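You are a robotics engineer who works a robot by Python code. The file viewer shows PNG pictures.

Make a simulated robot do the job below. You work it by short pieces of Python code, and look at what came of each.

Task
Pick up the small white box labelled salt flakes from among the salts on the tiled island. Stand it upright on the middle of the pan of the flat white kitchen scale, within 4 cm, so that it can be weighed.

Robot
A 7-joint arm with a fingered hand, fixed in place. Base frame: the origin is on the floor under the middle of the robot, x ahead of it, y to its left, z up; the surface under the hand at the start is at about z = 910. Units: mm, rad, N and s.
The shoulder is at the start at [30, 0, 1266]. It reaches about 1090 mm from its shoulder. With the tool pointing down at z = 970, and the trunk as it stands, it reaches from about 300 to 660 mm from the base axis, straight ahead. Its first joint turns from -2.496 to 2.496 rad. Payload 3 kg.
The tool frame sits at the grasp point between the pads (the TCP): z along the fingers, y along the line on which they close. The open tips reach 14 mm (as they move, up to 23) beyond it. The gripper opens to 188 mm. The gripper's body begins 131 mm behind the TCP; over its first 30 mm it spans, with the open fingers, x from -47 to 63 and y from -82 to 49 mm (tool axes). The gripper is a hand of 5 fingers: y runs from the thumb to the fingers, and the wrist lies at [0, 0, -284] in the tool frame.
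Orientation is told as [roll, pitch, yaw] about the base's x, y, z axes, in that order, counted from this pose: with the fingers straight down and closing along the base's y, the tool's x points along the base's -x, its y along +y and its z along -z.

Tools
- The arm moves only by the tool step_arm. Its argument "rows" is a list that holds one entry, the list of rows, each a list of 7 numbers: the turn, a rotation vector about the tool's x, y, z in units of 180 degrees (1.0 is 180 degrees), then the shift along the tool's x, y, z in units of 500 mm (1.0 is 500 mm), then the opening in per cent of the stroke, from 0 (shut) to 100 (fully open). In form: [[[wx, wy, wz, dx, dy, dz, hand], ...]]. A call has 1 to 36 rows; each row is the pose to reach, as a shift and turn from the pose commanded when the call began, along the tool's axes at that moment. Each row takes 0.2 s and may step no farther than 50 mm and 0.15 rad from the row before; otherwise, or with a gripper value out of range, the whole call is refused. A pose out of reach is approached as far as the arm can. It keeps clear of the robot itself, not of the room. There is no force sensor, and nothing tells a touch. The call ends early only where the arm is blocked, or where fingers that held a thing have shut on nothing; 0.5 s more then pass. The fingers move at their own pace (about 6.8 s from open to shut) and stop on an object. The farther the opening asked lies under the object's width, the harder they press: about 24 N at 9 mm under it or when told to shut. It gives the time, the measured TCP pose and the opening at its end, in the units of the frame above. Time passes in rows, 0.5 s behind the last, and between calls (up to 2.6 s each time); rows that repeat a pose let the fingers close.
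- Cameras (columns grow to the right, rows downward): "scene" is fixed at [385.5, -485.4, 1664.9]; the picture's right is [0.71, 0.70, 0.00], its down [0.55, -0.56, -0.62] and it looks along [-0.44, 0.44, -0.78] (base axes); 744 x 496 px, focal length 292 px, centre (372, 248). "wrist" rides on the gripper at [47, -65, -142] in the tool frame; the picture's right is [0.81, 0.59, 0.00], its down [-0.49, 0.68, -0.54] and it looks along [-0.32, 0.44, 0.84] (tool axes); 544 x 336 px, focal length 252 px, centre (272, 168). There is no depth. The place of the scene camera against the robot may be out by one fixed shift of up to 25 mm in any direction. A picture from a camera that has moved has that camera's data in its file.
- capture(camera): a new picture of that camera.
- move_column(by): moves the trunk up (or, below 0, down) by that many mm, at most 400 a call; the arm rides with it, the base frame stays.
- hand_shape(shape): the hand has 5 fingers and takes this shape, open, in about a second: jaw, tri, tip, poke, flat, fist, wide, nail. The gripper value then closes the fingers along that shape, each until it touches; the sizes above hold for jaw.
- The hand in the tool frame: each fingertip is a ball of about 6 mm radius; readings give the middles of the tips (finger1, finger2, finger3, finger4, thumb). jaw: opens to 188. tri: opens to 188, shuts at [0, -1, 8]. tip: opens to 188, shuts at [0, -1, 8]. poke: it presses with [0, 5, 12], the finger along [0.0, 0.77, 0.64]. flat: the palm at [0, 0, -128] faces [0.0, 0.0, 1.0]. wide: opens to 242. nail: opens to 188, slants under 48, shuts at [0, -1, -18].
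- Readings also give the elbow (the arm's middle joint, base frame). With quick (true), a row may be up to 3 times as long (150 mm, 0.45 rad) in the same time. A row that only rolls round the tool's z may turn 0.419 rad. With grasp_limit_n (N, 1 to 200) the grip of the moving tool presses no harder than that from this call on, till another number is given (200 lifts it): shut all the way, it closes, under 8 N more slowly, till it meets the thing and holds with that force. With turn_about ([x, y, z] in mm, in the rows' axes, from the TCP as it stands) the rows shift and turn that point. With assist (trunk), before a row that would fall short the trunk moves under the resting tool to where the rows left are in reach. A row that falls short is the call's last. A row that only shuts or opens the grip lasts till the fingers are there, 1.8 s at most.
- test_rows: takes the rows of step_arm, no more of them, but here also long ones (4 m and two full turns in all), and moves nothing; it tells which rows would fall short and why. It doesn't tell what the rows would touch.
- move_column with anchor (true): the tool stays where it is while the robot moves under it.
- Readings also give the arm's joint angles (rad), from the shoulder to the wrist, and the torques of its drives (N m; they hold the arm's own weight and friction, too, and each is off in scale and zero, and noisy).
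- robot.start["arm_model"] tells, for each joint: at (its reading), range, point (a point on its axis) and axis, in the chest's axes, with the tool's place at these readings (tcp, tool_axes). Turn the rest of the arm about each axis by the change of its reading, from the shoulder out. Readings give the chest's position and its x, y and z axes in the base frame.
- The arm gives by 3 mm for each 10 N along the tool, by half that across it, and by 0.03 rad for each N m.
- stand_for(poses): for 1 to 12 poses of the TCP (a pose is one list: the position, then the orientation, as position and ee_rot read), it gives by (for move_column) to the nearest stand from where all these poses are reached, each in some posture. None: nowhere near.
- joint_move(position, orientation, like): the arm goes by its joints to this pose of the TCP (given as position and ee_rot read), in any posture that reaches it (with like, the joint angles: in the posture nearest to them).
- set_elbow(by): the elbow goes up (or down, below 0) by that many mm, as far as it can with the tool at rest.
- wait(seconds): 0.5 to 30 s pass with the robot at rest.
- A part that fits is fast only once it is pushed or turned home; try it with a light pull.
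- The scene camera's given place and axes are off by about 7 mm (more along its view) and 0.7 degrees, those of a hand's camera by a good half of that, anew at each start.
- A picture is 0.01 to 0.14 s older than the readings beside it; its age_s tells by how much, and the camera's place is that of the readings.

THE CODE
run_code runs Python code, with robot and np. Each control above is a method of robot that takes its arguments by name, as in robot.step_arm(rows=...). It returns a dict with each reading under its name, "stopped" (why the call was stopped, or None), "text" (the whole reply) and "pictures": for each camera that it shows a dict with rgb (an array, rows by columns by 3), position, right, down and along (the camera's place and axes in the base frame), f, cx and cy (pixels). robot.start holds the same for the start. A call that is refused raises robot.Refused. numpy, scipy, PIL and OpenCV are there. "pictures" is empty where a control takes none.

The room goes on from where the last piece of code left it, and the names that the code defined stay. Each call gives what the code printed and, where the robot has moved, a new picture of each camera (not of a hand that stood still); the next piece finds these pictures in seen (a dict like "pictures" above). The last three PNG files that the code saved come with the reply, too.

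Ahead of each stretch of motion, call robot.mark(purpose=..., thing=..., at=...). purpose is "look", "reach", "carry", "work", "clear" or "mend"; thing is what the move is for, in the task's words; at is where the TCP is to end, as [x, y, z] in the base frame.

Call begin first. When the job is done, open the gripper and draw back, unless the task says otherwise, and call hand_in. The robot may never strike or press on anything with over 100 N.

Request:
begin()

```text
The code runs in /workdir/runs/start0.
time: 0.0
position: [228.4, 417.5, 1162.8]
ee_rot: [-0.001, 0.0, -0.001]
finger_gap: 187.8
shape: jaw
fingertips: [[95.4, -31.1, 8.0], [58.6, 80.9, 7.9], [-59.5, 81.1, 7.8], [-95.0, -31.0, 7.2], [0.1, -100.3, 7.6]]
joint angles: [-1.098, 0.218, -0.035, 0.398, 0.07, 0.298, -0.475]
joint torques: [0.28, -13.28, 0.8, -2.53, 0.0, 0.1, 0.04]
elbow: [163.5, 291.1, 1631.0]
trunk travel left (down, up): [-374.0, 116.0]
chest position: [-0.6, -0.3, 1350.6]
chest axes: [[1.0, 0.0, 0.0], [0.0, 1.0, 0.0], [0.0, 0.0, 1.0]]
at 0 s; pictures: scene, wrist
```

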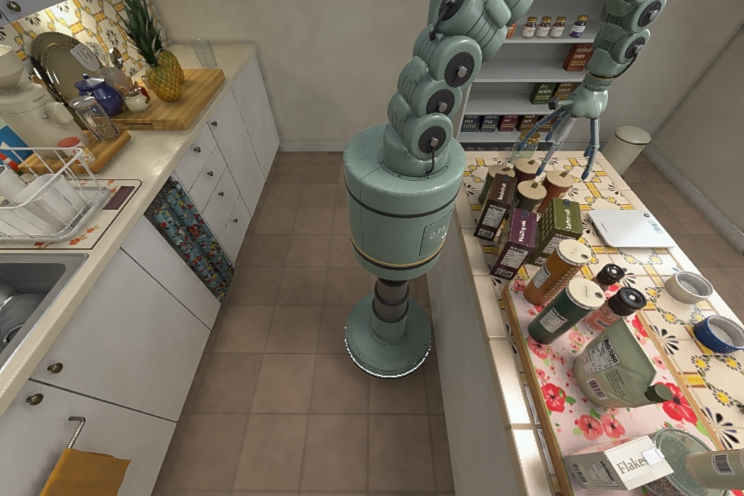

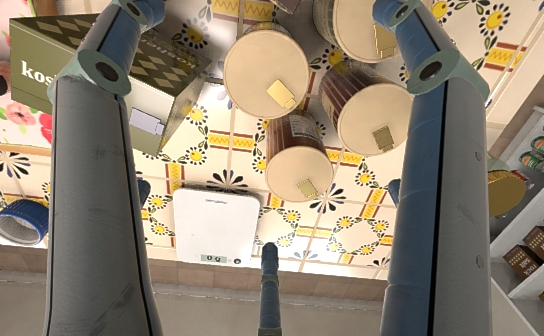

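```python
from PIL import Image
import json
s=robot.start
print(s.keys())
for k,v in s['pictures'].items():
    print(k,{a:b for a,b in v.items() if a!='rgb'})
print(s['arm_model'])
im=Image.fromarray(s['pictures']['scene']['rgb'])
im.crop((520,360,744,496)).resize((1344,816),Image.LANCZOS).save('a.png')
im.crop((450,100,744,400)).resize((1176,1200),Image.LANCZOS).save('b.png')
Image.fromarray(s['pictures']['wrist']['rgb']).resize((1632,1008),Image.LANCZOS).save('c.png')
```

```text
dict_keys(['stopped', 'text', 'time', 'position', 'ee_rot', 'finger_gap', 'shape', 'fingertips', 'joint angles', 'joint torques', 'elbow', 'trunk travel left (down, up)', 'chest position', 'chest axes', 'pictures', 'arm_model'])
scene {'position': array([ 385.5, -485.4, 1664.9]), 'right': array([0.7102, 0.704 , 0.    ]), 'down': array([ 0.5522, -0.557 , -0.6203]), 'along': array([-0.4367,  0.4405, -0.7844]), 'f': 292.0, 'cx': 372.0, 'cy': 248.0, 'age_s': 0.097}
wrist {'position': array([ 181. ,  352.5, 1305.7]), 'right': array([-0.8097,  0.5868, -0.0013]), 'down': array([0.4917, 0.6797, 0.5442]), 'along': array([ 0.3202,  0.44  , -0.8389]), 'f': 252.3, 'cx': 272.0, 'cy': 168.0, 'age_s': 0.031}
{'at': [-1.09729, 0.21869, -0.03438, 0.39794, 0.06981, 0.2981, -0.47525], 'range': [[-2.46091, 2.46091], [-0.41888, 0.64577], [-0.62832, 0.62832], [-0.29671, 0.64577], [-2.86234, 2.86234], [-0.68068, 0.68068], [-3.00197, 3.00197]], 'point': [[30.0, 0.0, -85.0], [47.7, 34.5, 114.1], [79.5, 101.3, 210.1], [163.2, 291.9, 278.3], [184.9, 333.9, 240.3], [228.7, 419.1, 96.9], [228.7, 419.0, 36.9]], 'axis': [[0.0, 0.0, -1.0], [-2.67, 1.3679, 0.0], [0.7227, 1.4106, -1.2198], [-3.6279, 1.6705, -0.2176], [0.3567, 0.6931, -0.6263], [-2.6674, 1.3729, 0.0], [-0.0002, -0.0004, -1.0]], 'slides': [False, False, False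, False, False, False, False], 'tcp': [228.6, 418.9, -187.0], 'tool_axes': [[-1.0, 0.0, 0.0002], [0.0, 1.0, -0.0004], [-0.0002, -0.0004, -1.0]]}
at 0 s; pictures: a.png, b.png, c.png
```

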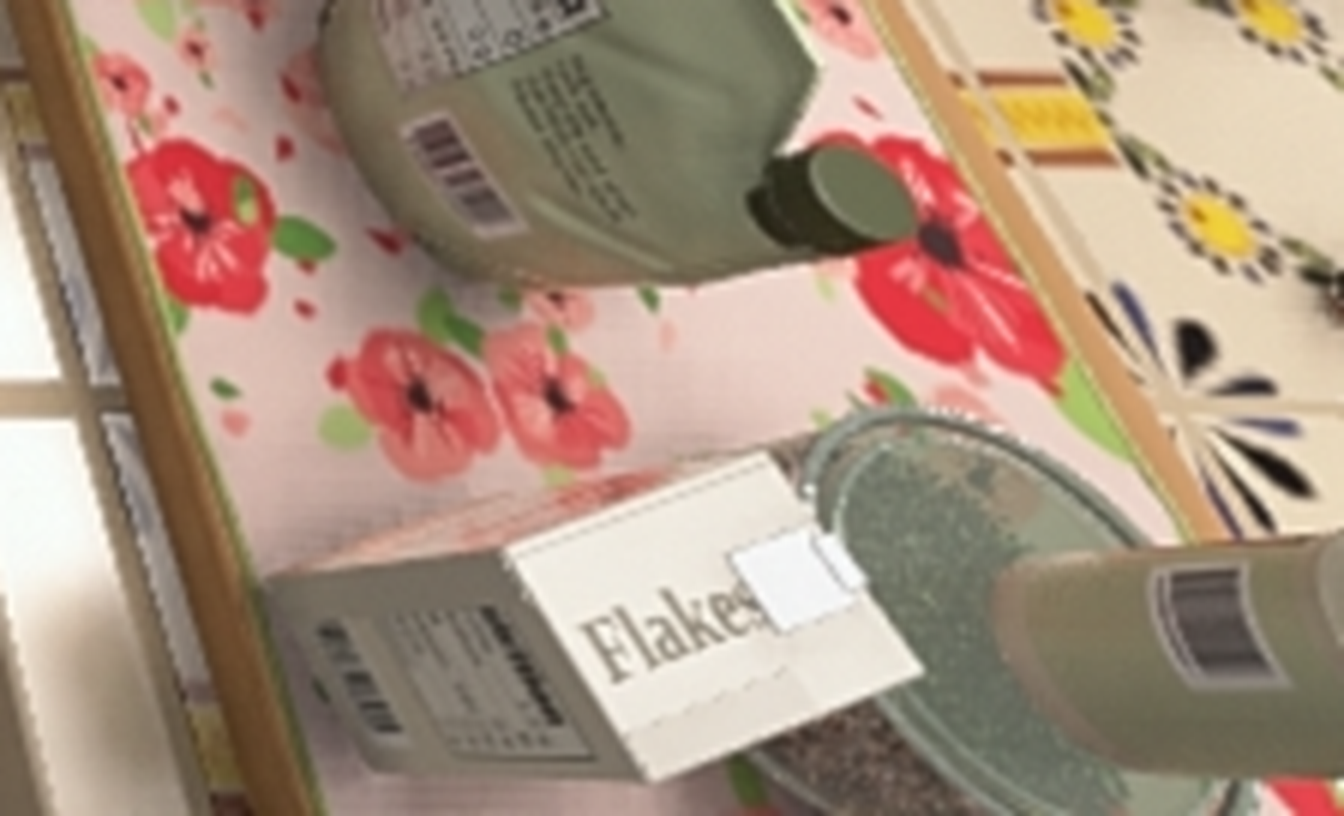

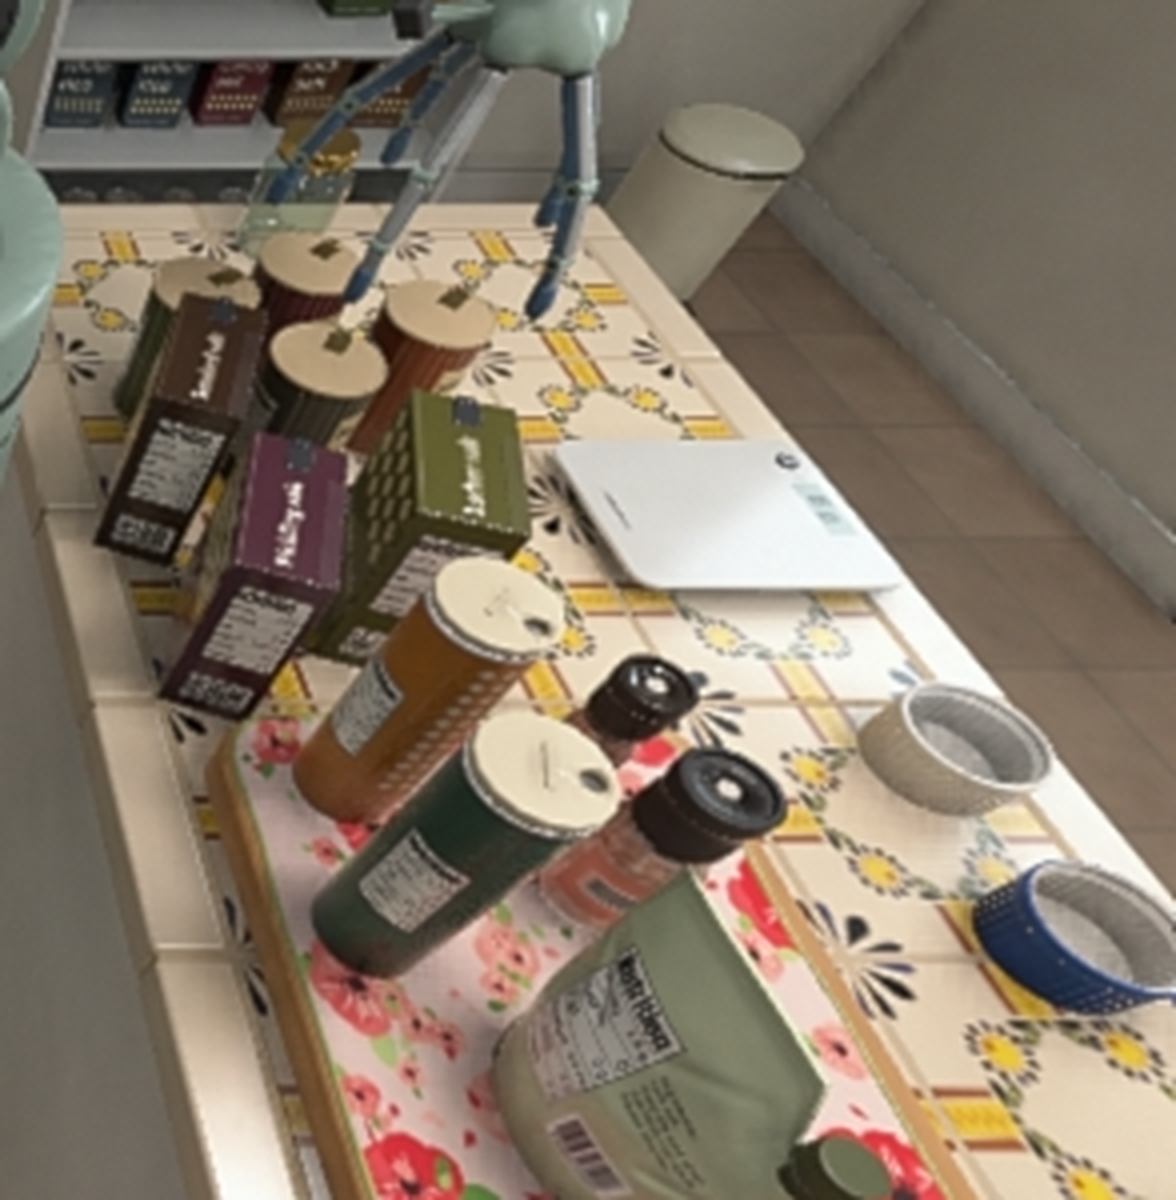

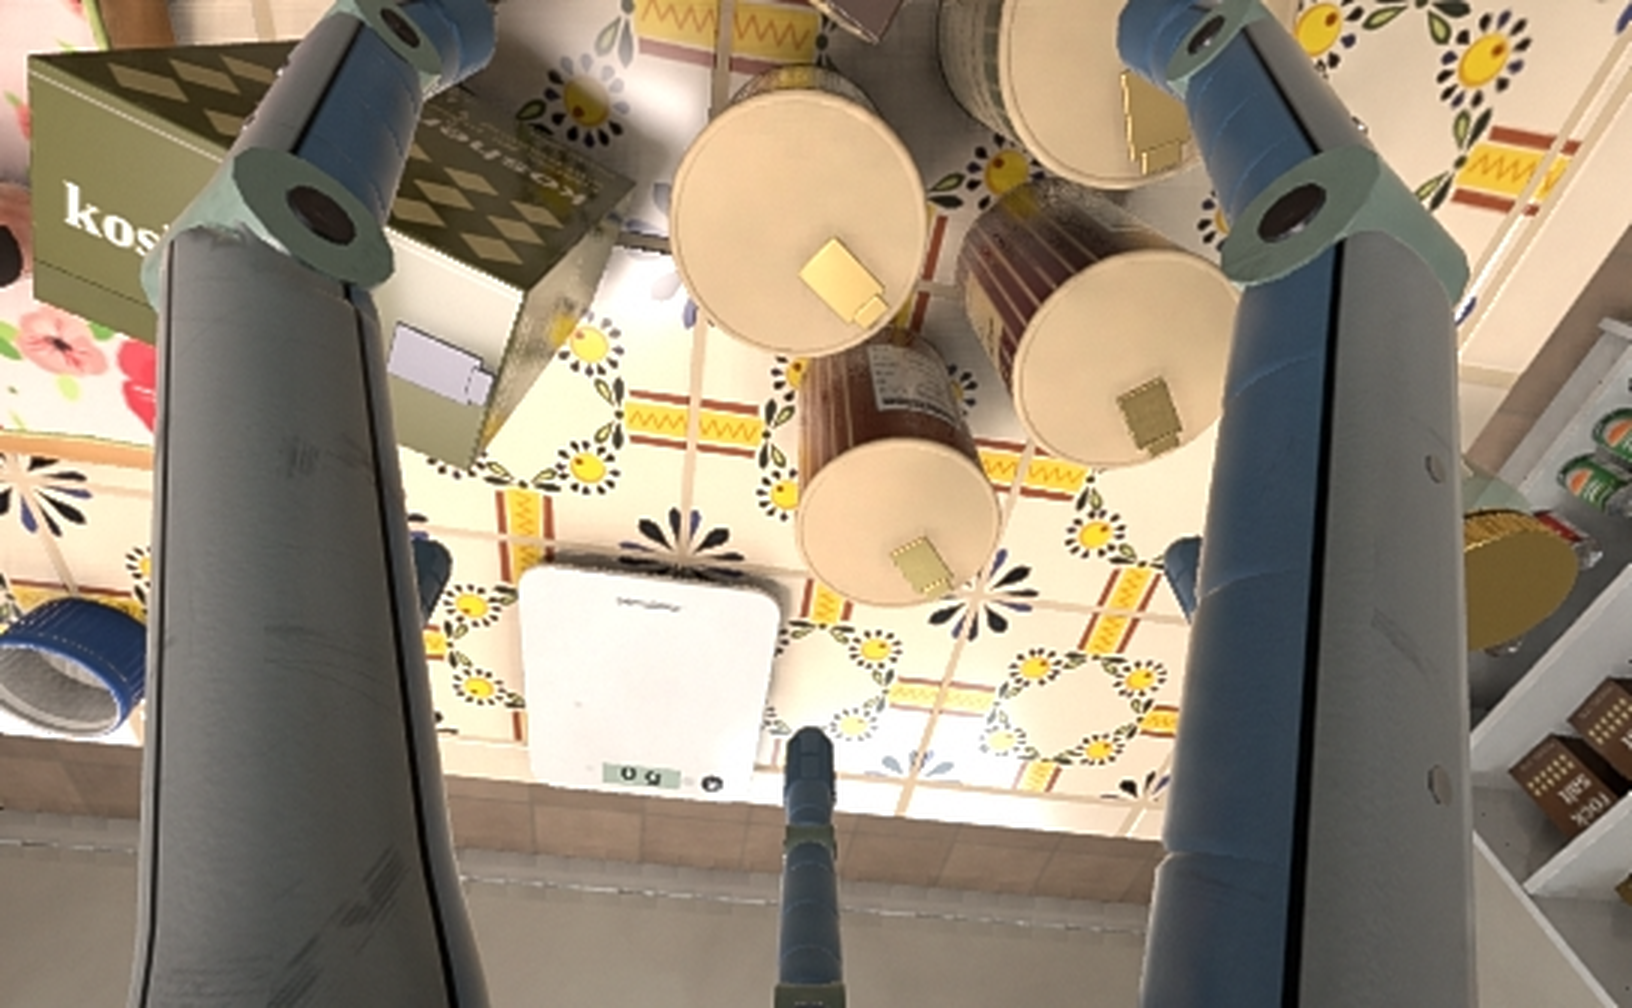

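```python
from scipy.spatial.transform import Rotation as Rot
from scipy.optimize import least_squares
np.set_printoptions(precision=1,suppress=True)
SC=s['pictures']['scene']; W0=s['pictures']['wrist']
def ray(c,u,v):
    d=np.array(c['along'])+np.array(c['right'])*(u-c['cx'])/c['f']+np.array(c['down'])*(v-c['cy'])/c['f']
    return np.array(c['position'],float),d/np.linalg.norm(d)
def onz(c,u,v,z):
    p,d=ray(c,u,v); return p+d*(z-p[2])/d[2]
def proj(c,P):
    q=np.array(P,float)-c['position']; z=q@c['along']
    return np.stack([c['cx']+c['f']*(q@c['right'])/z, c['cy']+c['f']*(q@c['down'])/z],-1)
def tri(*obs):
    A=np.zeros((3,3));b=np.zeros(3)
    for c,u,v in obs:
        p,d=ray(c,u,v);M=np.eye(3)-np.outer(d,d);A+=M;b+=M@p
    X=np.linalg.solve(A,b)
    return X,[proj(c,X)-[u,v] for c,u,v in obs]
A=lambda x,y:(520+x/6,360+y/6)
B=lambda x,y:(450+x/4,100+y/4)
C=lambda x,y:(x/3,y/3)
for z in (910,925,935):
    print('bottom',z,[onz(SC,*A(*p),z) for p in [(265,580),(370,772)]])
for z in (1020,1040,1060,1080):
    print('top',z,[onz(SC,*A(*p),z) for p in [(503,550),(768,452),(924,672),(652,782)]])
print('button',tri((SC,*B(787,460)),(W0,*C(712,783))))
print('display',tri((SC,*B(820,510)),(W0,*C(641,775))))
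print('logo',tri((SC,*B(618,508)),(W0,*C(649,604))))
print('kosher corner',tri((SC,*B(413,393)),(W0,*C(522,293))))
print('kosher corner',tri((SC,*B(516,410)),(W0,*C(471,471))))
print('tile flower',tri((SC,*B(560,507)),(W0,*C(682,553))))
for z in (920,930):
    print('scale sc',[onz(SC,*B(*p),z) for p in [(548,442),(787,440),(905,587),(640,587)]])
    print('scale w',[onz(W0,*C(*p),z) for p in [(518,562),(785,590),(750,803),(532,783)]])
```

```text
bottom 910 [array([ 647. , -174.4,  910. ]), array([ 693.4, -201.7,  910. ])]
bottom 925 [array([ 641.8, -180.6,  925. ]), array([ 687.2, -207.3,  925. ])]
bottom 935 [array([ 638.4, -184.7,  935. ]), array([ 683.2, -211.1,  935. ])]
top 1020 [array([ 657. , -161.7, 1020. ]), array([ 706.7,  -77.1, 1020. ]), array([ 754.7, -106. , 1020. ]), array([ 706.1, -189. , 1020. ])]
top 1040 [array([ 648.6, -171.7, 1040. ]), array([ 696.7,  -89.8, 1040. ]), array([ 743.2, -117.8, 1040. ]), array([ 696.1, -198.2, 1040. ])]
top 1060 [array([ 640.1, -181.8, 1060. ]), array([ 686.8, -102.4, 1060. ]), array([ 731.8, -129.6, 1060. ]), array([ 686.2, -207.4, 1060. ])]
top 1080 [array([ 631.7, -191.8, 1080. ]), array([ 676.8, -115.1, 1080. ]), array([ 720.3, -141.3, 1080. ]), array([ 676.3, -216.6, 1080. ])]
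button (array([560.5, 730.4, 915.6]), [array([-1.4,  0.7]), array([-0.2,  1.8])])
display (array([599.8, 688.3, 914. ]), [array([-0.8,  0.4]), array([-0.1,  1. ])])
logo (array([471.9, 559. , 917.8]), [array([-1.8,  0.6]), array([-0.7,  2.5])])
kosher corner (array([ 303.3,  359.6, 1071.9]), [array([-1.8,  0.2]), array([-2.1,  4.5])])
kosher corner (array([ 366.2,  393.2, 1072.6]), [array([-1.6,  0.5]), array([-1.3,  3.5])])
tile flower (array([436.6, 548. , 900.8]), [array([-1.9,  0.5]), array([-0.9,  2.7])])
scale sc [array([401.7, 603.7, 920. ]), array([554.5, 758.9, 920. ]), array([672.2, 635.6, 920. ]), array([518.7, 483.4, 920. ])]
scale w [array([508.6, 478.9, 920. ]), array([384.1, 597.3, 920. ]), array([542.7, 758.9, 920. ]), array([668. , 636.9, 920. ])]
scale sc [array([401.5, 589.1, 930. ]), array([552.3, 742.2, 930. ]), array([668.4, 620.5, 930. ]), array([516.9, 470.4, 930. ])]
scale w [array([500.1, 475.6, 930. ]), array([378.9, 591. , 930. ]), array([533.4, 748.4, 930. ]), array([655.3, 629.6, 930. ])]
at 0 s; pictures: none, as the robot has not moved
```

```python
for z in (980,1000,1020):
    print('tub lid',z,[onz(SC,*A(*p),z) for p in [(808,490),(900,408),(1130,540),(1250,790),(1000,815),(1060,660)]])
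for z in (1080,1120,1160):
    print('cyl top',z,[onz(SC,*A(*p),z) for p in [(1310,570),(1344,540),(1344,700)]])
    print('jug cap',z,onz(SC,*A(862,195),z))
print('jug base',[onz(SC,*A(*p),925) for p in [(320,60),(450,270)]])
print('tall cyl base',onz(SC,*B(365,925),925),[onz(SC,*B(545,770),z) for z in (1080,1100,1120)])
yg=np.radians(-120.5); yp=np.radians(-45)
for poses in ([[686,-155,1030,0,0,yg]],[[686,-155,1230,0,0,yg]],[[525,613,1025,0,0,yp]],[[525,613,1125,0,0,yp]],[[525,613,1225,0,0,yp]],
  [[686,-155,1030,0,0,yg],[686,-155,1230,0,0,yg],[525,613,1025,0,0,yp]]):
    r=robot.stand_for(poses=poses); print(poses,r['text'])
```

```text
tub lid 980 [array([738.9, -54.4, 980. ]), array([754.4,  -6.6, 980. ]), array([816.3,   3.4, 980. ]), array([854.1, -46.3, 980. ]), array([ 802.1, -105.9,  980. ]), array([806.9, -49.3, 980. ])]
tub lid 1000 [array([ 728.6,  -67. , 1000. ]), array([ 743.7,  -20.6, 1000. ]), array([ 803.7,  -10.9, 1000. ]), array([ 840.4,  -59.1, 1000. ]), array([ 789.9, -117. , 1000. ]), array([ 794.6,  -62. , 1000. ])]
tub lid 1020 [array([ 718.3,  -79.5, 1020. ]), array([ 732.9,  -34.6, 1020. ]), array([ 791.2,  -25.1, 1020. ]), array([ 826.7,  -71.9, 1020. ]), array([ 777.7, -128. , 1020. ]), array([ 782.3,  -74.7, 1020. ])]
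cyl top 1080 [array([ 789.6,  -41.6, 1080. ]), array([ 795.2,  -26.5, 1080. ]), array([ 800.2,  -70.4, 1080. ])]
jug cap 1080 [ 678.1  -20.2 1080. ]
cyl top 1120 [array([ 762. ,  -71.9, 1120. ]), array([ 767.2,  -57.9, 1120. ]), array([ 771.8,  -98.8, 1120. ])]
jug cap 1120 [ 658.1  -52.  1120. ]
cyl top 1160 [array([ 734.3, -102.3, 1160. ]), array([ 739.2,  -89.3, 1160. ]), array([ 743.5, -127.2, 1160. ])]
jug cap 1160 [ 638.1  -83.8 1160. ]
jug base [array([586.6,   6.1, 925. ]), array([652. , -36.2, 925. ])]
tall cyl base [487.4  45.5 925. ] [array([ 497.7,   95. , 1080. ]), array([ 493.8,   75.1, 1100. ]), array([ 490. ,   55.3, 1120. ])]
[[686, -155, 1030, 0, 0, np.float64(-2.1031217486531673)]] by: None
[[686, -155, 1230, 0, 0, np.float64(-2.1031217486531673)]] by: None
[[525, 613, 1025, 0, 0, np.float64(-0.7853981633974483)]] by: None
[[525, 613, 1125, 0, 0, np.float64(-0.7853981633974483)]] by: None
[[525, 613, 1225, 0, 0, np.float64(-0.7853981633974483)]] by: None
[[686, -155, 1030, 0, 0, np.float64(-2.1031217486531673)], [686, -155, 1230, 0, 0, np.float64(-2.1031217486531673)], [525, 613, 1025, 0, 0, np.float64(-0.7853981633974483)]] by: None
at 0 s; pictures: scene, wrist
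```

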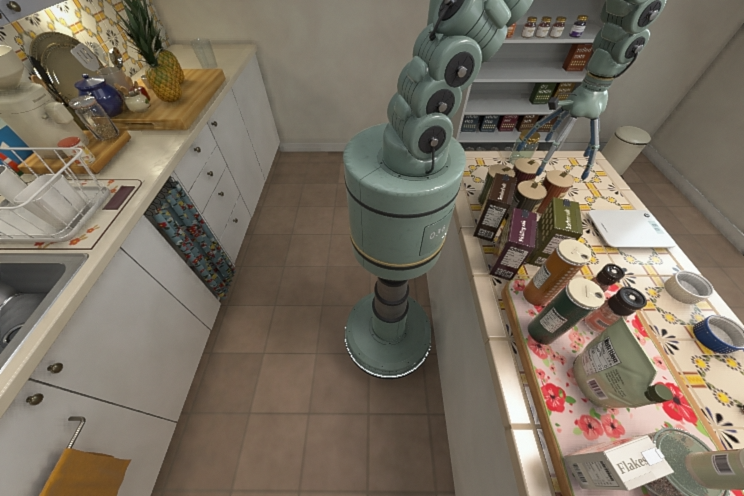

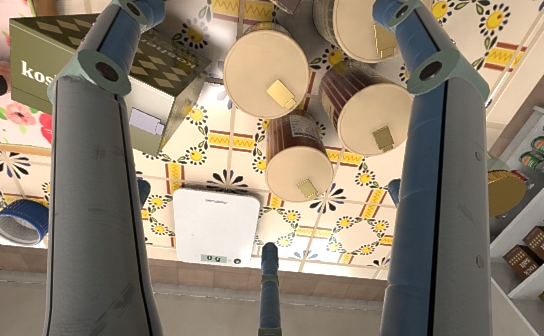

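```python
R0=np.diag([-1.,1,-1])
def R_of(rpy): return Rot.from_euler('xyz',rpy).as_matrix()@R0
def rpy_of(R): return Rot.from_matrix(R@R0.T).as_euler('xyz')
def Rlean(yaw,tilt,az):
    # lean so that the fingers point outward toward azimuth az
    ax=np.array([np.sin(az),-np.cos(az),0])
    return Rot.from_rotvec(ax*tilt).as_matrix()@R_of([0,0,yaw])
d=np.radians
print(Rlean(0,d(30),0)[:,2]*100)
def sf(P,R):
    return robot.stand_for(poses=[[float(a) for a in list(P)+list(rpy_of(R))]])['by']
for name,P,yaw in (('box',[686,-155,1030],yg),('above box',[660,-145,1200],yg),('scale',[525,613,1025],yp),('above scale',[525,613,1130],yp)):
    az=np.arctan2(P[1],P[0]-30)
    print(name,[(t,sf(P,Rlean(yaw,d(t),az))) for t in (5,10,15,20,25,30,35,40,50,60,75,90)])
```

```text
[ 50.    0.  -86.6]
box [(5, 0.0), (10, 0.0), (15, 0.0), (20, 0.0), (25, 0.0), (30, 0.0), (35, 0.0), (40, 0.0), (50, 0.0), (60, 0.0), (75, 0.0), (90, 0.0)]
above box [(5, 100.0), (10, 0.0), (15, 0.0), (20, 0.0), (25, 0.0), (30, 0.0), (35, 0.0), (40, 0.0), (50, 0.0), (60, 0.0), (75, 0.0), (90, 0.0)]
scale [(5, None), (10, None), (15, None), (20, None), (25, -100.0), (30, 0.0), (35, 0.0), (40, 0.0), (50, 0.0), (60, 0.0), (75, 0.0), (90, 0.0)]
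above scale [(5, None), (10, None), (15, None), (20, None), (25, 0.0), (30, 100.0), (35, 0.0), (40, 0.0), (50, 0.0), (60, 0.0), (75, 0.0), (90, 0.0)]
at 0 s; pictures: scene, wrist
```

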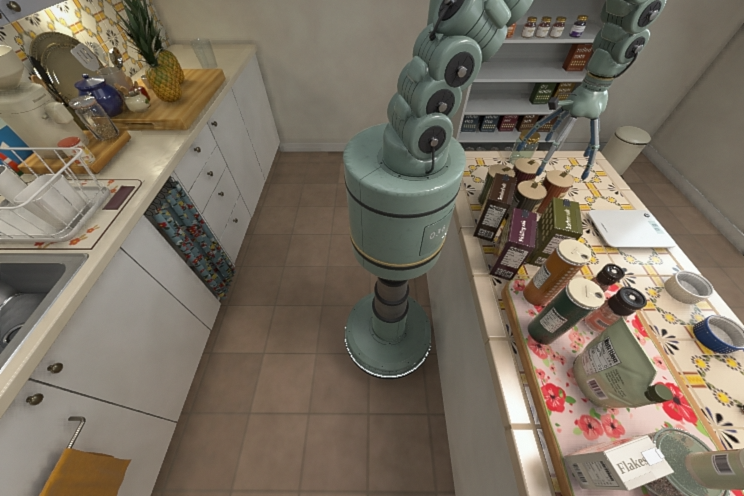

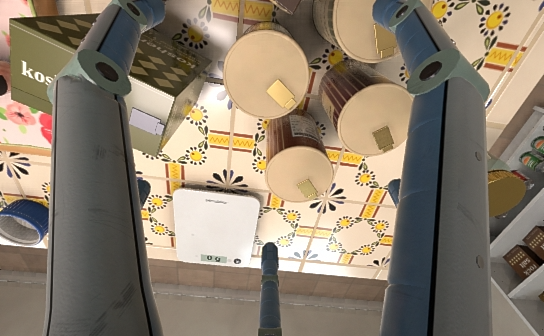

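```python
from scipy.interpolate import CubicSpline, PchipInterpolator
Pc=np.array([228.3,418.1,1163.2]); Rc=R_of([0,0,0])
def Rg(az,tilt): return Rlean(d(az)-np.pi,d(tilt),d(az))
def mkrows(T):
    return [[float(x) for x in list(Rot.from_matrix(Rc.T@R).as_rotvec()/np.pi)+list(Rc.T@(np.array(P)-Pc)/500)+[o]] for P,R,o in T]
def steps(T):
    L=[(Pc,Rc,0)]+list(T)
    return max(np.linalg.norm(np.array(a[0])-b[0]) for a,b in zip(L,L[1:])), max(Rot.from_matrix(a[1].T@b[1]).magnitude() for a,b in zip(L,L[1:]))
for tilt in (28,30,32,35):
    R1=Rg(59.5,tilt);R2=Rg(45,tilt)
    G=np.array([684,-158,1025.]);Pl=np.array([525,613,1020.])
    T=[([420,260,1240],Rlean(d(-40),d(10),d(59.5)),80),([580,20,1240],Rlean(d(-85),d(20),d(59.5)),70),(G-170*R1[:,2],R1,60),(G,R1,60),(G+[0,0,60],R1,60),(G+[-20,-10,220],R1,60),
       ([650,200,1250],Rg(55,tilt),60),([560,480,1190],Rg(47,tilt),60),(Pl+[0,0,70],R2,60),(Pl,R2,60),(Pl-150*R2[:,2],R2,60)]
    print(tilt,robot.test_rows(rows=[mkrows(T)])['text'])
```

```text
28 every row is in reach
fingertips at the last pose, as now bent (base frame): [[516.0, 648.0, 1191.0], [572.0, 546.0, 1174.0], [499.0, 473.0, 1118.0], [397.0, 529.0, 1101.0], [407.0, 637.0, 1146.0]]
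30 every row is in reach
fingertips at the last pose, as now bent (base frame): [[511.0, 644.0, 1191.0], [569.0, 543.0, 1173.0], [496.0, 470.0, 1114.0], [395.0, 527.0, 1096.0], [404.0, 634.0, 1144.0]]
32 every row is in reach
fingertips at the last pose, as now bent (base frame): [[507.0, 640.0, 1191.0], [565.0, 539.0, 1172.0], [494.0, 468.0, 1110.0], [393.0, 526.0, 1091.0], [401.0, 631.0, 1141.0]]
35 every row is in reach
fingertips at the last pose, as now bent (base frame): [[501.0, 633.0, 1191.0], [559.0, 533.0, 1171.0], [491.0, 465.0, 1103.0], [391.0, 523.0, 1083.0], [397.0, 627.0, 1137.0]]
at 0 s; pictures: scene, wrist
```

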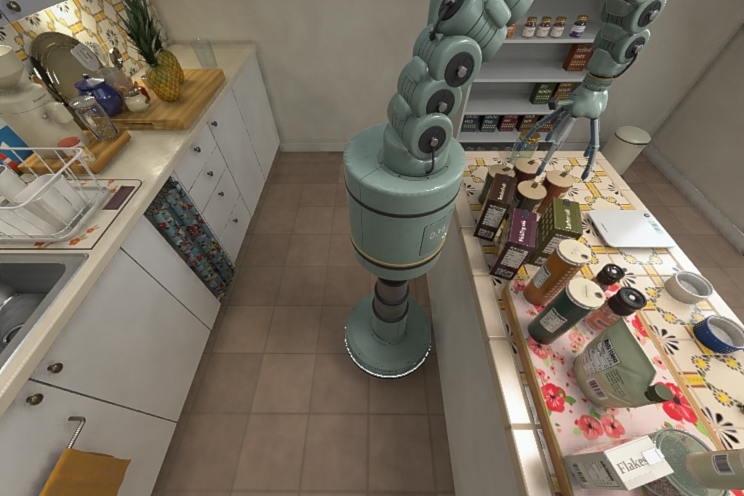

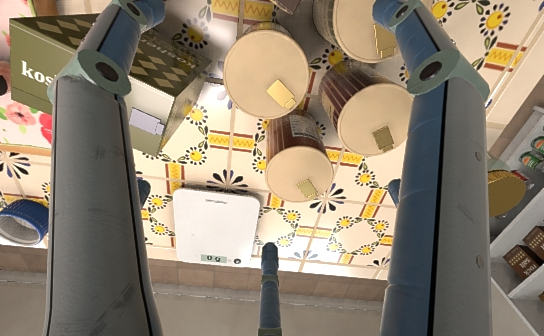

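```python
def ease(n,a=0.25):
    t=np.linspace(0,1,2001); v=np.minimum(1,np.minimum(t,1-t)/a); v=v*v*(3-2*v)+0.05
    c=np.cumsum(v); c=(c-c[0])/(c[-1]-c[0]); return np.interp(np.arange(1,n+1)/n,t,c)
def curve(pts):
    pts=np.array(pts,float); u=np.r_[0,np.cumsum(np.linalg.norm(np.diff(pts,axis=0),axis=1))]
    cs=PchipInterpolator(u,pts); uu=np.linspace(0,u[-1],1000); q=cs(uu)
    L=np.r_[0,np.cumsum(np.linalg.norm(np.diff(q,axis=0),axis=1))]
    return lambda f: cs(np.interp(f*L[-1],L,uu))
def go(T,**kw):
    global Pc,Rc
    r=robot.step_arm(rows=[mkrows(T)],**kw)
    print(r['text'])
    if r['stopped'] is None:
        Pc=np.array(T[-1][0],float);Rc=T[-1][1]
    print('cmd',Pc,rpy_of(Rc)*1000)
    return r
R1=Rg(59.5,30);G=np.array([684,-158,1025.]);Pre=G-170*R1[:,2]
cv=curve([Pc,[400,290,1228],[570,40,1232],Pre])
T=[(cv(f),Rlean(d(-120.5)*f,d(30)*f,d(59.5)),100-42*f) for f in ease(26)]
print(steps(T))
t=robot.test_rows(rows=[mkrows(T)])['text'];print(t)
if t.startswith('every row'):
    robot.mark(purpose='reach',thing='small white box labelled salt flakes',at=[float(x) for x in G])
    r=robot.hand_shape(shape='tri');print(r['text'])
    r1=go(T)
```

```text
(np.float64(41.32902218250461), 0.10940499031955281)
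every row is in reach
fingertips at the last pose, as now bent (base frame): [[658.0, -140.0, 1214.0], [739.0, -224.0, 1196.0], [687.0, -312.0, 1137.0], [575.0, -282.0, 1119.0], [557.0, -176.0, 1166.0]]
time: 0.9
position: [228.4, 417.4, 1162.7]
ee_rot: [-0.001, 0.0, -0.001]
finger_gap: 187.8
shape: tri
fingertips: [[137.3, -43.1, -16.9], [58.6, 80.9, 7.9], [-59.5, 81.1, 7.8], [-137.2, -44.3, -17.1], [0.1, -100.3, 7.6]]
joint angles: [-1.098, 0.218, -0.035, 0.398, 0.07, 0.298, -0.475]
joint torques: [0.3, -12.84, 1.04, -2.18, 0.07, 0.05, -0.02]
elbow: [163.5, 291.1, 1631.0]
trunk travel left (down, up): [-374.0, 116.0]
chest position: [-0.6, -0.3, 1350.6]
chest axes: [[1.0, 0.0, 0.0], [0.0, 1.0, 0.0], [0.0, 0.0, 1.0]]
time: 6.5
position: [642.0, -232.2, 1174.3]
ee_rot: [0.003, 0.523, -2.097]
finger_gap: 110.5
shape: tri
fingertips: [[131.9, -43.3, -12.5], [35.7, 51.0, 7.3], [-36.5, 49.8, 7.3], [-131.2, -42.9, -11.4], [-0.2, -61.0, 8.1]]
joint angles: [0.44, 0.52, 0.145, -0.054, 0.532, 0.621, -0.061]
joint torques: [-0.3, -17.25, 0.49, -4.23, 1.31, 0.25, -0.01]
elbow: [387.8, -257.2, 1455.7]
joints allow a turn about the tool's z of: [2.967, -3.142]
trunk travel left (down, up): [-374.0, 116.0]
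chest position: [-0.7, -0.5, 1350.8]
chest axes: [[1.0, 0.0, 0.0001], [0.0, 1.0, 0.0002], [-0.0001, -0.0002, 1.0]]
cmd [ 640.9 -231.2 1172.2] [    0.    523.6 -2103.1]
at 6 s; pictures: scene, wrist
```

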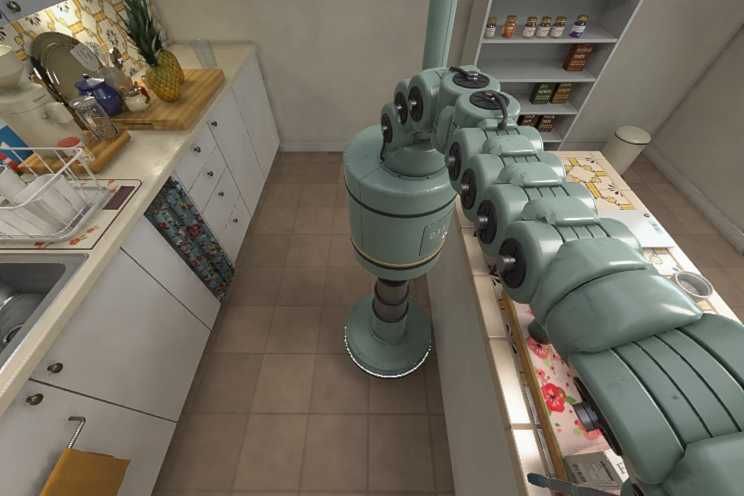

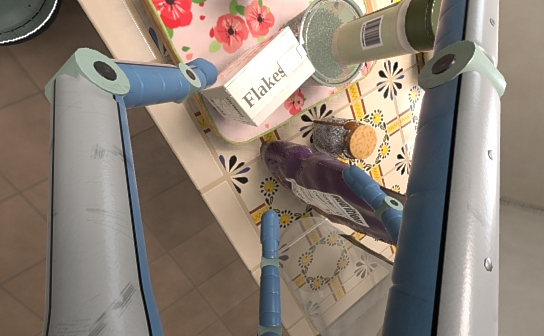

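```python
W1=seen['wrist'];S1=seen['scene']
print({a:(np.round(b,4).tolist()) for a,b in W1.items() if a!='rgb'})
Image.fromarray(W1['rgb']).crop((180,0,380,150)).resize((1400,1050),Image.LANCZOS).save('a.png')
Image.fromarray(W1['rgb']).resize((1632,1008),Image.LANCZOS).save('b.png')
Image.fromarray(S1['rgb']).crop((500,380,700,496)).resize((1400,812),Image.LANCZOS).save('c.png')
```

```text
{'position': [569.4, -224.3, 1321.0], 'right': [0.8599, 0.3105, 0.4051], 'down': [0.2329, -0.9449, 0.2299], 'along': [0.4542, -0.1034, -0.8848], 'f': 252.3, 'cx': 272.0, 'cy': 168.0, 'age_s': 0.039}
at 6 s; pictures: a.png, b.png, c.png
```

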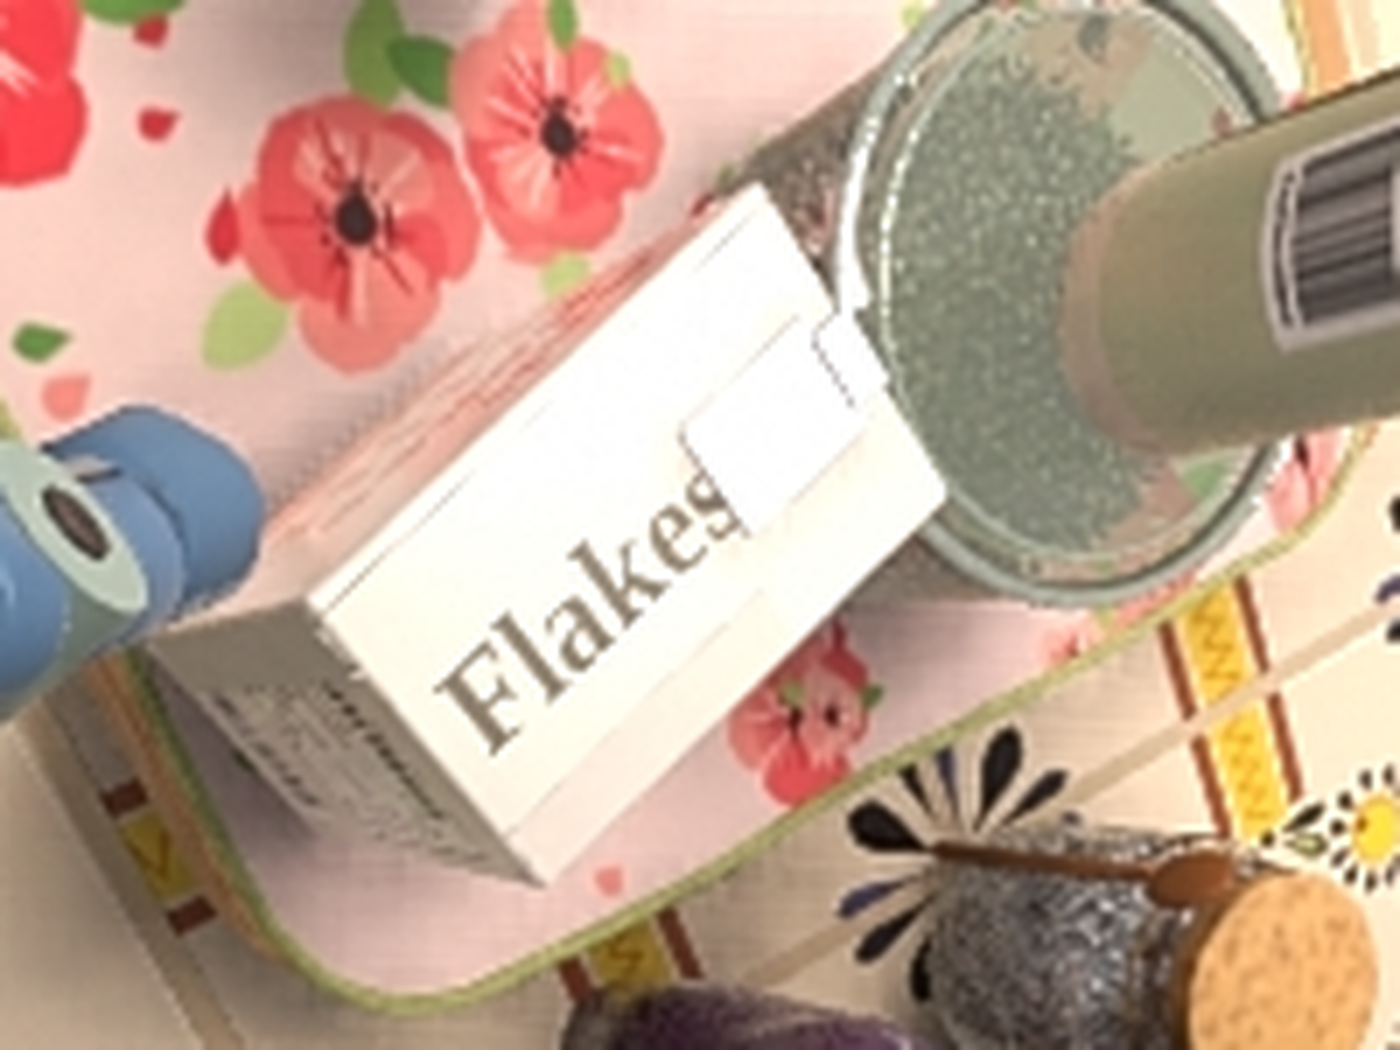

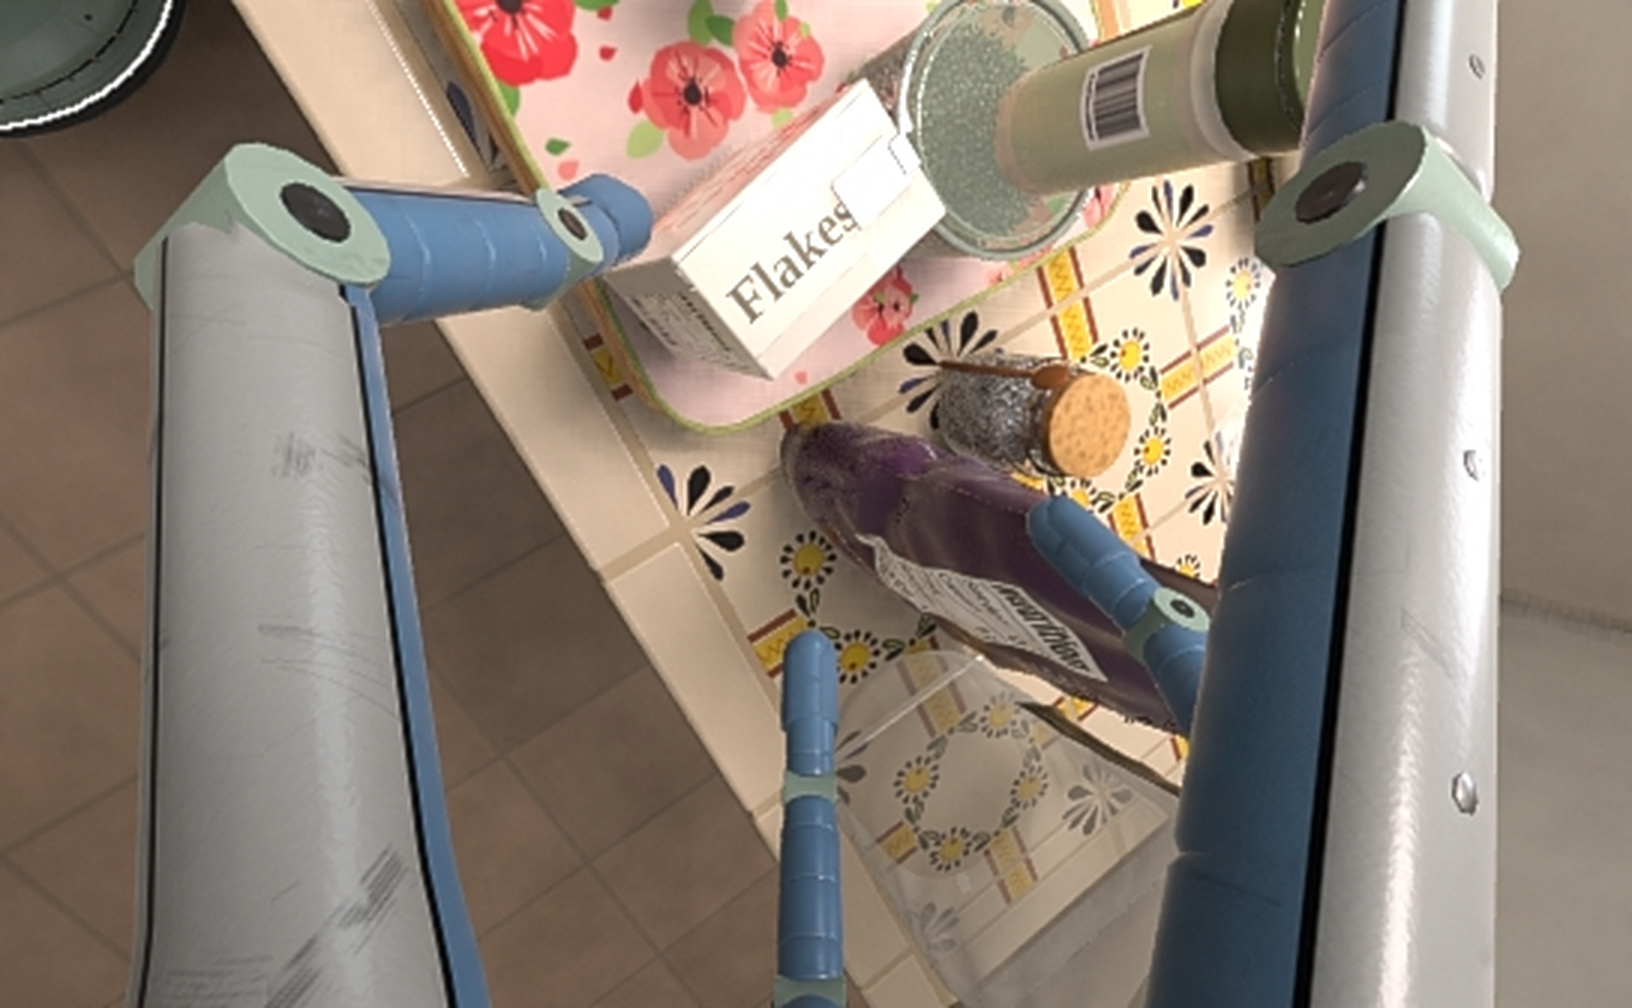

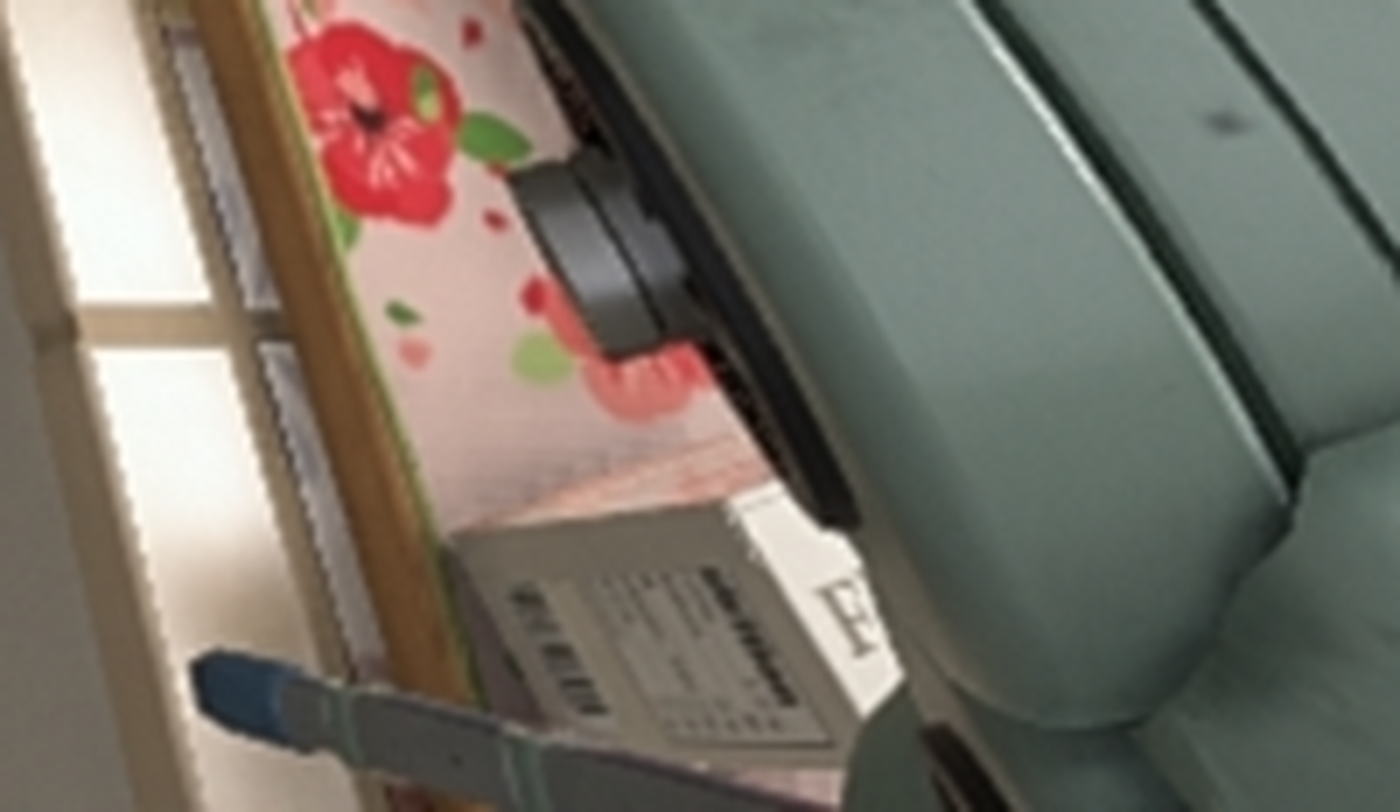

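```python
D=lambda x,y:(180+x/7,y/7)
E=lambda x,y:(500+x/7,380+y/7)
def adj(c,p):
    M=np.array([c['right'],c['down'],c['along']]).T
    M2=M@Rot.from_rotvec(p[3:]).as_matrix()
    o=dict(c);o['position']=c['position']+M@p[:3];o['right'],o['down'],o['along']=M2.T;return o
def tips(r): return np.array(r['position'])+np.array(r['fingertips'])@R_of(r['ee_rot']).T
def corners(b):
    cx,cy,az,L,Wd,zt,zb=b;u=np.array([np.cos(az),np.sin(az),0]);v=np.array([np.sin(az),-np.cos(az),0])
    return np.array([np.array([cx,cy,z])+a*L/2*u+bb*Wd/2*v for z in (zt,zb) for a,bb in ((-1,-1),(1,-1),(1,1),(-1,1))])
obS={0:A(503,550),1:A(768,452),2:A(924,672),3:A(652,782),4:A(265,580),7:A(370,772)}
obW={0:D(305,596),1:D(757,181),2:D(948,492),3:D(541,886),4:D(140,645)}
fl=[(A(420,396),D(354,218)),(A(557,397),D(558,133)),(A(222,388),D(40,341)),(A(305,308),D(156,124))]
scp=[(B(787,460),C(712,783)),(B(820,510),C(641,775)),(B(618,508),C(649,604))]
def res(x):
    S=adj(SC,x[:6]);w0=adj(W0,x[6:12]);w1=adj(W1,x[6:12]);K=corners(x[12:19]);o=[]
    for i,p in obS.items():o+=list((proj(S,K[i])-p)/.5)
    for i,p in obW.items():o+=list((proj(w1,K[i])-p)/.5)
    for a,b in fl:o+=list((proj(S,onz(w1,*b,x[18]))-a)/.5)
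    for a,b in scp:o+=list((proj(S,onz(w0,*b,x[19]))-a)/.7)
    for a,b in [(B(413,393),C(522,293)),(B(516,410),C(471,471))]:o+=list((proj(S,onz(w0,*b,x[20]))-a)/.7)
    o+=list((proj(S,tips(r1)[3])-E(222,682))/1.)
    t0=tips(s)
    for i,p in ((0,B(277,195)),(1,B(392,157)),(2,B(545,218)),(3,B(535,308)),(4,B(353,293))):o+=list((proj(S,t0[i])-p)/1.)
    t1=tips(r1)
    for i,p in ((1,C(1055,525)),(2,C(808,652)),(4,C(618,215))):o+=list((proj(w1,t1[i])-p)/3.)
    o+=list(x[:3]/14)+list(x[3:6]/.01)+list(x[6:9]/3)+list(x[9:12]/.006)
    return np.array(o)
x0=np.r_[np.zeros(12),686,-155,d(59.5),92,52,1058,925,920,1072]
f=least_squares(res,x0,x_scale='jac');x=f.x
sd=np.sqrt(np.diag(np.linalg.inv(f.jac.T@f.jac)))
print(f.fun);print('S',x[:3],x[3:6]*1000,'W',x[6:9],x[9:12]*1000);print(x[12:],np.degrees(x[14]));print(sd[12:])
S=adj(SC,x[:6]);w0=adj(W0,x[6:12]);w1=adj(W1,x[6:12]);box=x[12:19].copy()
print('barcode',tri((S,*A(1215,625)),(w1,*C(1117,100))))
print('grinder base',tri((S,*A(995,610)),(w1,*D(1058,320))))
for z in (1100,1130,1160,1190):print(z,'grinder top',onz(w1,*C(1293,65),z),onz(w1,*C(1215,85),z),'bag',onz(w1,*C(1200,590),z),onz(w1,*C(1180,730),z))
print('bag base',onz(w1,*C(790,440),905),'jar',onz(w1,*C(975,410),905),onz(w1,*C(1088,425),990))
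print('scale',[onz(w0,*C(*p),x[19]) for p in [(518,562),(785,590),(750,803),(532,783)]])
print('scale',[onz(S,*B(*p),x[19]) for p in [(548,442),(787,440),(905,587),(640,587)]])
for z in (1080,1100,1120,1140):print('cap',onz(S,*A(862,195),z),'pouch top',onz(S,*B(697,872),z),onz(S,*B(826,1085),z))
```

```text
[ 0.4 -0.3 -0.5  0.   0.6  0.1 -0.5  0.1 -0.8 -0.1 -0.6 -0.2 -0.5  0.7
  0.1  0.2 -0.2 -0.2  0.6  0.   1.1 -0.8 -0.3 -0.2 -0.1  0.1  1.3  0.3
  0.2  0.2 -0.4  0.7  0.5 -0.7 -0.6  0.2  0.7 -0.5  0.6  0.2  0.7  0.4
 -0.4  0.3 -0.6  0.1 -0.2  0.2 -0.5 -0.3 -0.  -0.6 -0.3 -0.1 -0.2  0.1
 -0.5  0.5  0.3 -0.2  0.1  0.4 -1.6 -0.5  0.7 -0.1  0.1  1.   0.9  0.4]
S [ 3.9 -2.5  1.9] [  3.6 -15.5  -5.5] W [ 2.  -0.2  0.4] [6.2 5.2 2.3]
[ 664.1 -162.9    1.1   86.6   50.4 1082.9  953.   926.2 1076.5] 60.40738888441941
[1.7 1.2 0.  1.  0.6 3.3 4.6 3.3 2. ]
barcode (array([ 743.7,  -87.6, 1105.9]), [array([ 0.3, -0.1]), array([-0.4,  0.3])])
grinder base (array([ 723.1, -102.3, 1071.7]), [array([-0.,  0.]), array([0., 0.])])
1100 grinder top [ 824.1  -33.6 1100. ] [ 789.5  -58.3 1100. ] bag [ 884.1 -239.4 1100. ] [ 906.8 -305.6 1100. ]
1130 grinder top [ 789.9  -59.4 1130. ] [ 759.9  -80.7 1130. ] bag [ 841.7 -237.3 1130. ] [ 861.4 -294.5 1130. ]
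1160 grinder top [ 755.6  -85.1 1160. ] [ 730.4 -103.  1160. ] bag [ 799.3 -235.1 1160. ] [ 815.9 -283.4 1160. ]
1190 grinder top [ 721.4 -110.8 1190. ] [ 700.8 -125.4 1190. ] bag [ 757. -233. 1190.] [ 770.4 -272.3 1190. ]
bag base [ 756.5 -235.6  905. ] jar [ 878.1 -179.9  905. ] [ 894.5 -173.9  990. ]
scale [array([495.7, 476.6, 926.2]), array([374.6, 592.5, 926.2]), array([528.1, 749.1, 926.2]), array([649.1, 629.8, 926.2])]
scale [array([380.7, 591.3, 926.2]), array([528.9, 743.4, 926.2]), array([646.2, 622.8, 926.2]), array([497.6, 473.5, 926.2])]
cap [ 665.1  -16.6 1080. ] pouch top [ 565.6   90.2 1080. ] [ 645.2   16.  1080. ]
cap [ 655.5  -32.4 1100. ] pouch top [ 559.5   70.7 1100. ] [ 636.3   -0.9 1100. ]
cap [ 646.   -48.3 1120. ] pouch top [ 553.4   51.1 1120. ] [ 627.5  -17.9 1120. ]
cap [ 636.5  -64.2 1140. ] pouch top [ 547.2   31.6 1140. ] [ 618.6  -34.9 1140. ]
at 6 s; pictures: none, as the robot has not moved
```

```python
from PIL import ImageDraw
def overlay(c,crop,k,lines,name,pts=()):
    im=Image.fromarray(c['rgb']).crop(crop).resize(((crop[2]-crop[0])*k,(crop[3]-crop[1])*k),Image.LANCZOS);dr=ImageDraw.Draw(im)
    for L,col in lines:
        q=(proj(c,np.array(L))-crop[:2])*k;dr.line([tuple(a) for a in q],fill=col,width=2)
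    for P,col in pts:
        q=(proj(c,np.array(P))-crop[:2])*k;dr.ellipse([q[0]-4,q[1]-4,q[0]+4,q[1]+4],fill=col)
    im.save(name)
lines=[]
for z,col in ((1100,'red'),(1120,'yellow'),(1140,'cyan'),(1160,'blue')):
    a=onz(S,*B(697,872),z);b=onz(S,*B(826,1085),z);u=(b-a)/np.linalg.norm(b-a);n=np.cross(u,[0,0,1])
    p,dd=ray(S,*A(862,195));cap=p+dd*((a-p)@n)/(dd@n);print(z,a,b,'cap',cap,proj(w1,cap))
    e=cap+15*u;lo=lambda P:[P[0],P[1],953]
    lines.append(([a,b,e,lo(e),lo(a),a],col))
overlay(S,(540,290,744,496),6,lines,'a.png')
az=np.degrees(box[2]);u=np.array([np.cos(box[2]),np.sin(box[2]),0])
R1=Rg(az,30);G=np.array([box[0],box[1],1055])-4*u
print(G,G+np.array(r1['fingertips'])@R1.T)
```

```text
1100 [ 559.5   70.7 1100. ] [ 636.3   -0.9 1100. ] cap [ 660.8  -23.7 1089. ] [319.9 -76.3]
1120 [ 553.4   51.1 1120. ] [ 627.5  -17.9 1120. ] cap [ 651.1  -39.9 1109.4] [318.7 -79.6]
1140 [ 547.2   31.6 1140. ] [ 618.6  -34.9 1140. ] cap [ 641.3  -56.1 1129.8] [317.2 -83.6]
1160 [ 541.1   12.1 1160. ] [ 609.8  -51.9 1160. ] cap [ 631.6  -72.2 1150.2] [315.3 -88.7]
[ 662.1 -166.4 1055. ] [[ 677.8  -51.1 1131.8]
 [ 723.6 -161.5 1066.5]
 [ 691.6 -215.3 1030.4]
 [ 565.9 -248.9  999.3]
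 [ 611.  -132.9 1047.9]]
at 6 s; pictures: a.png
```

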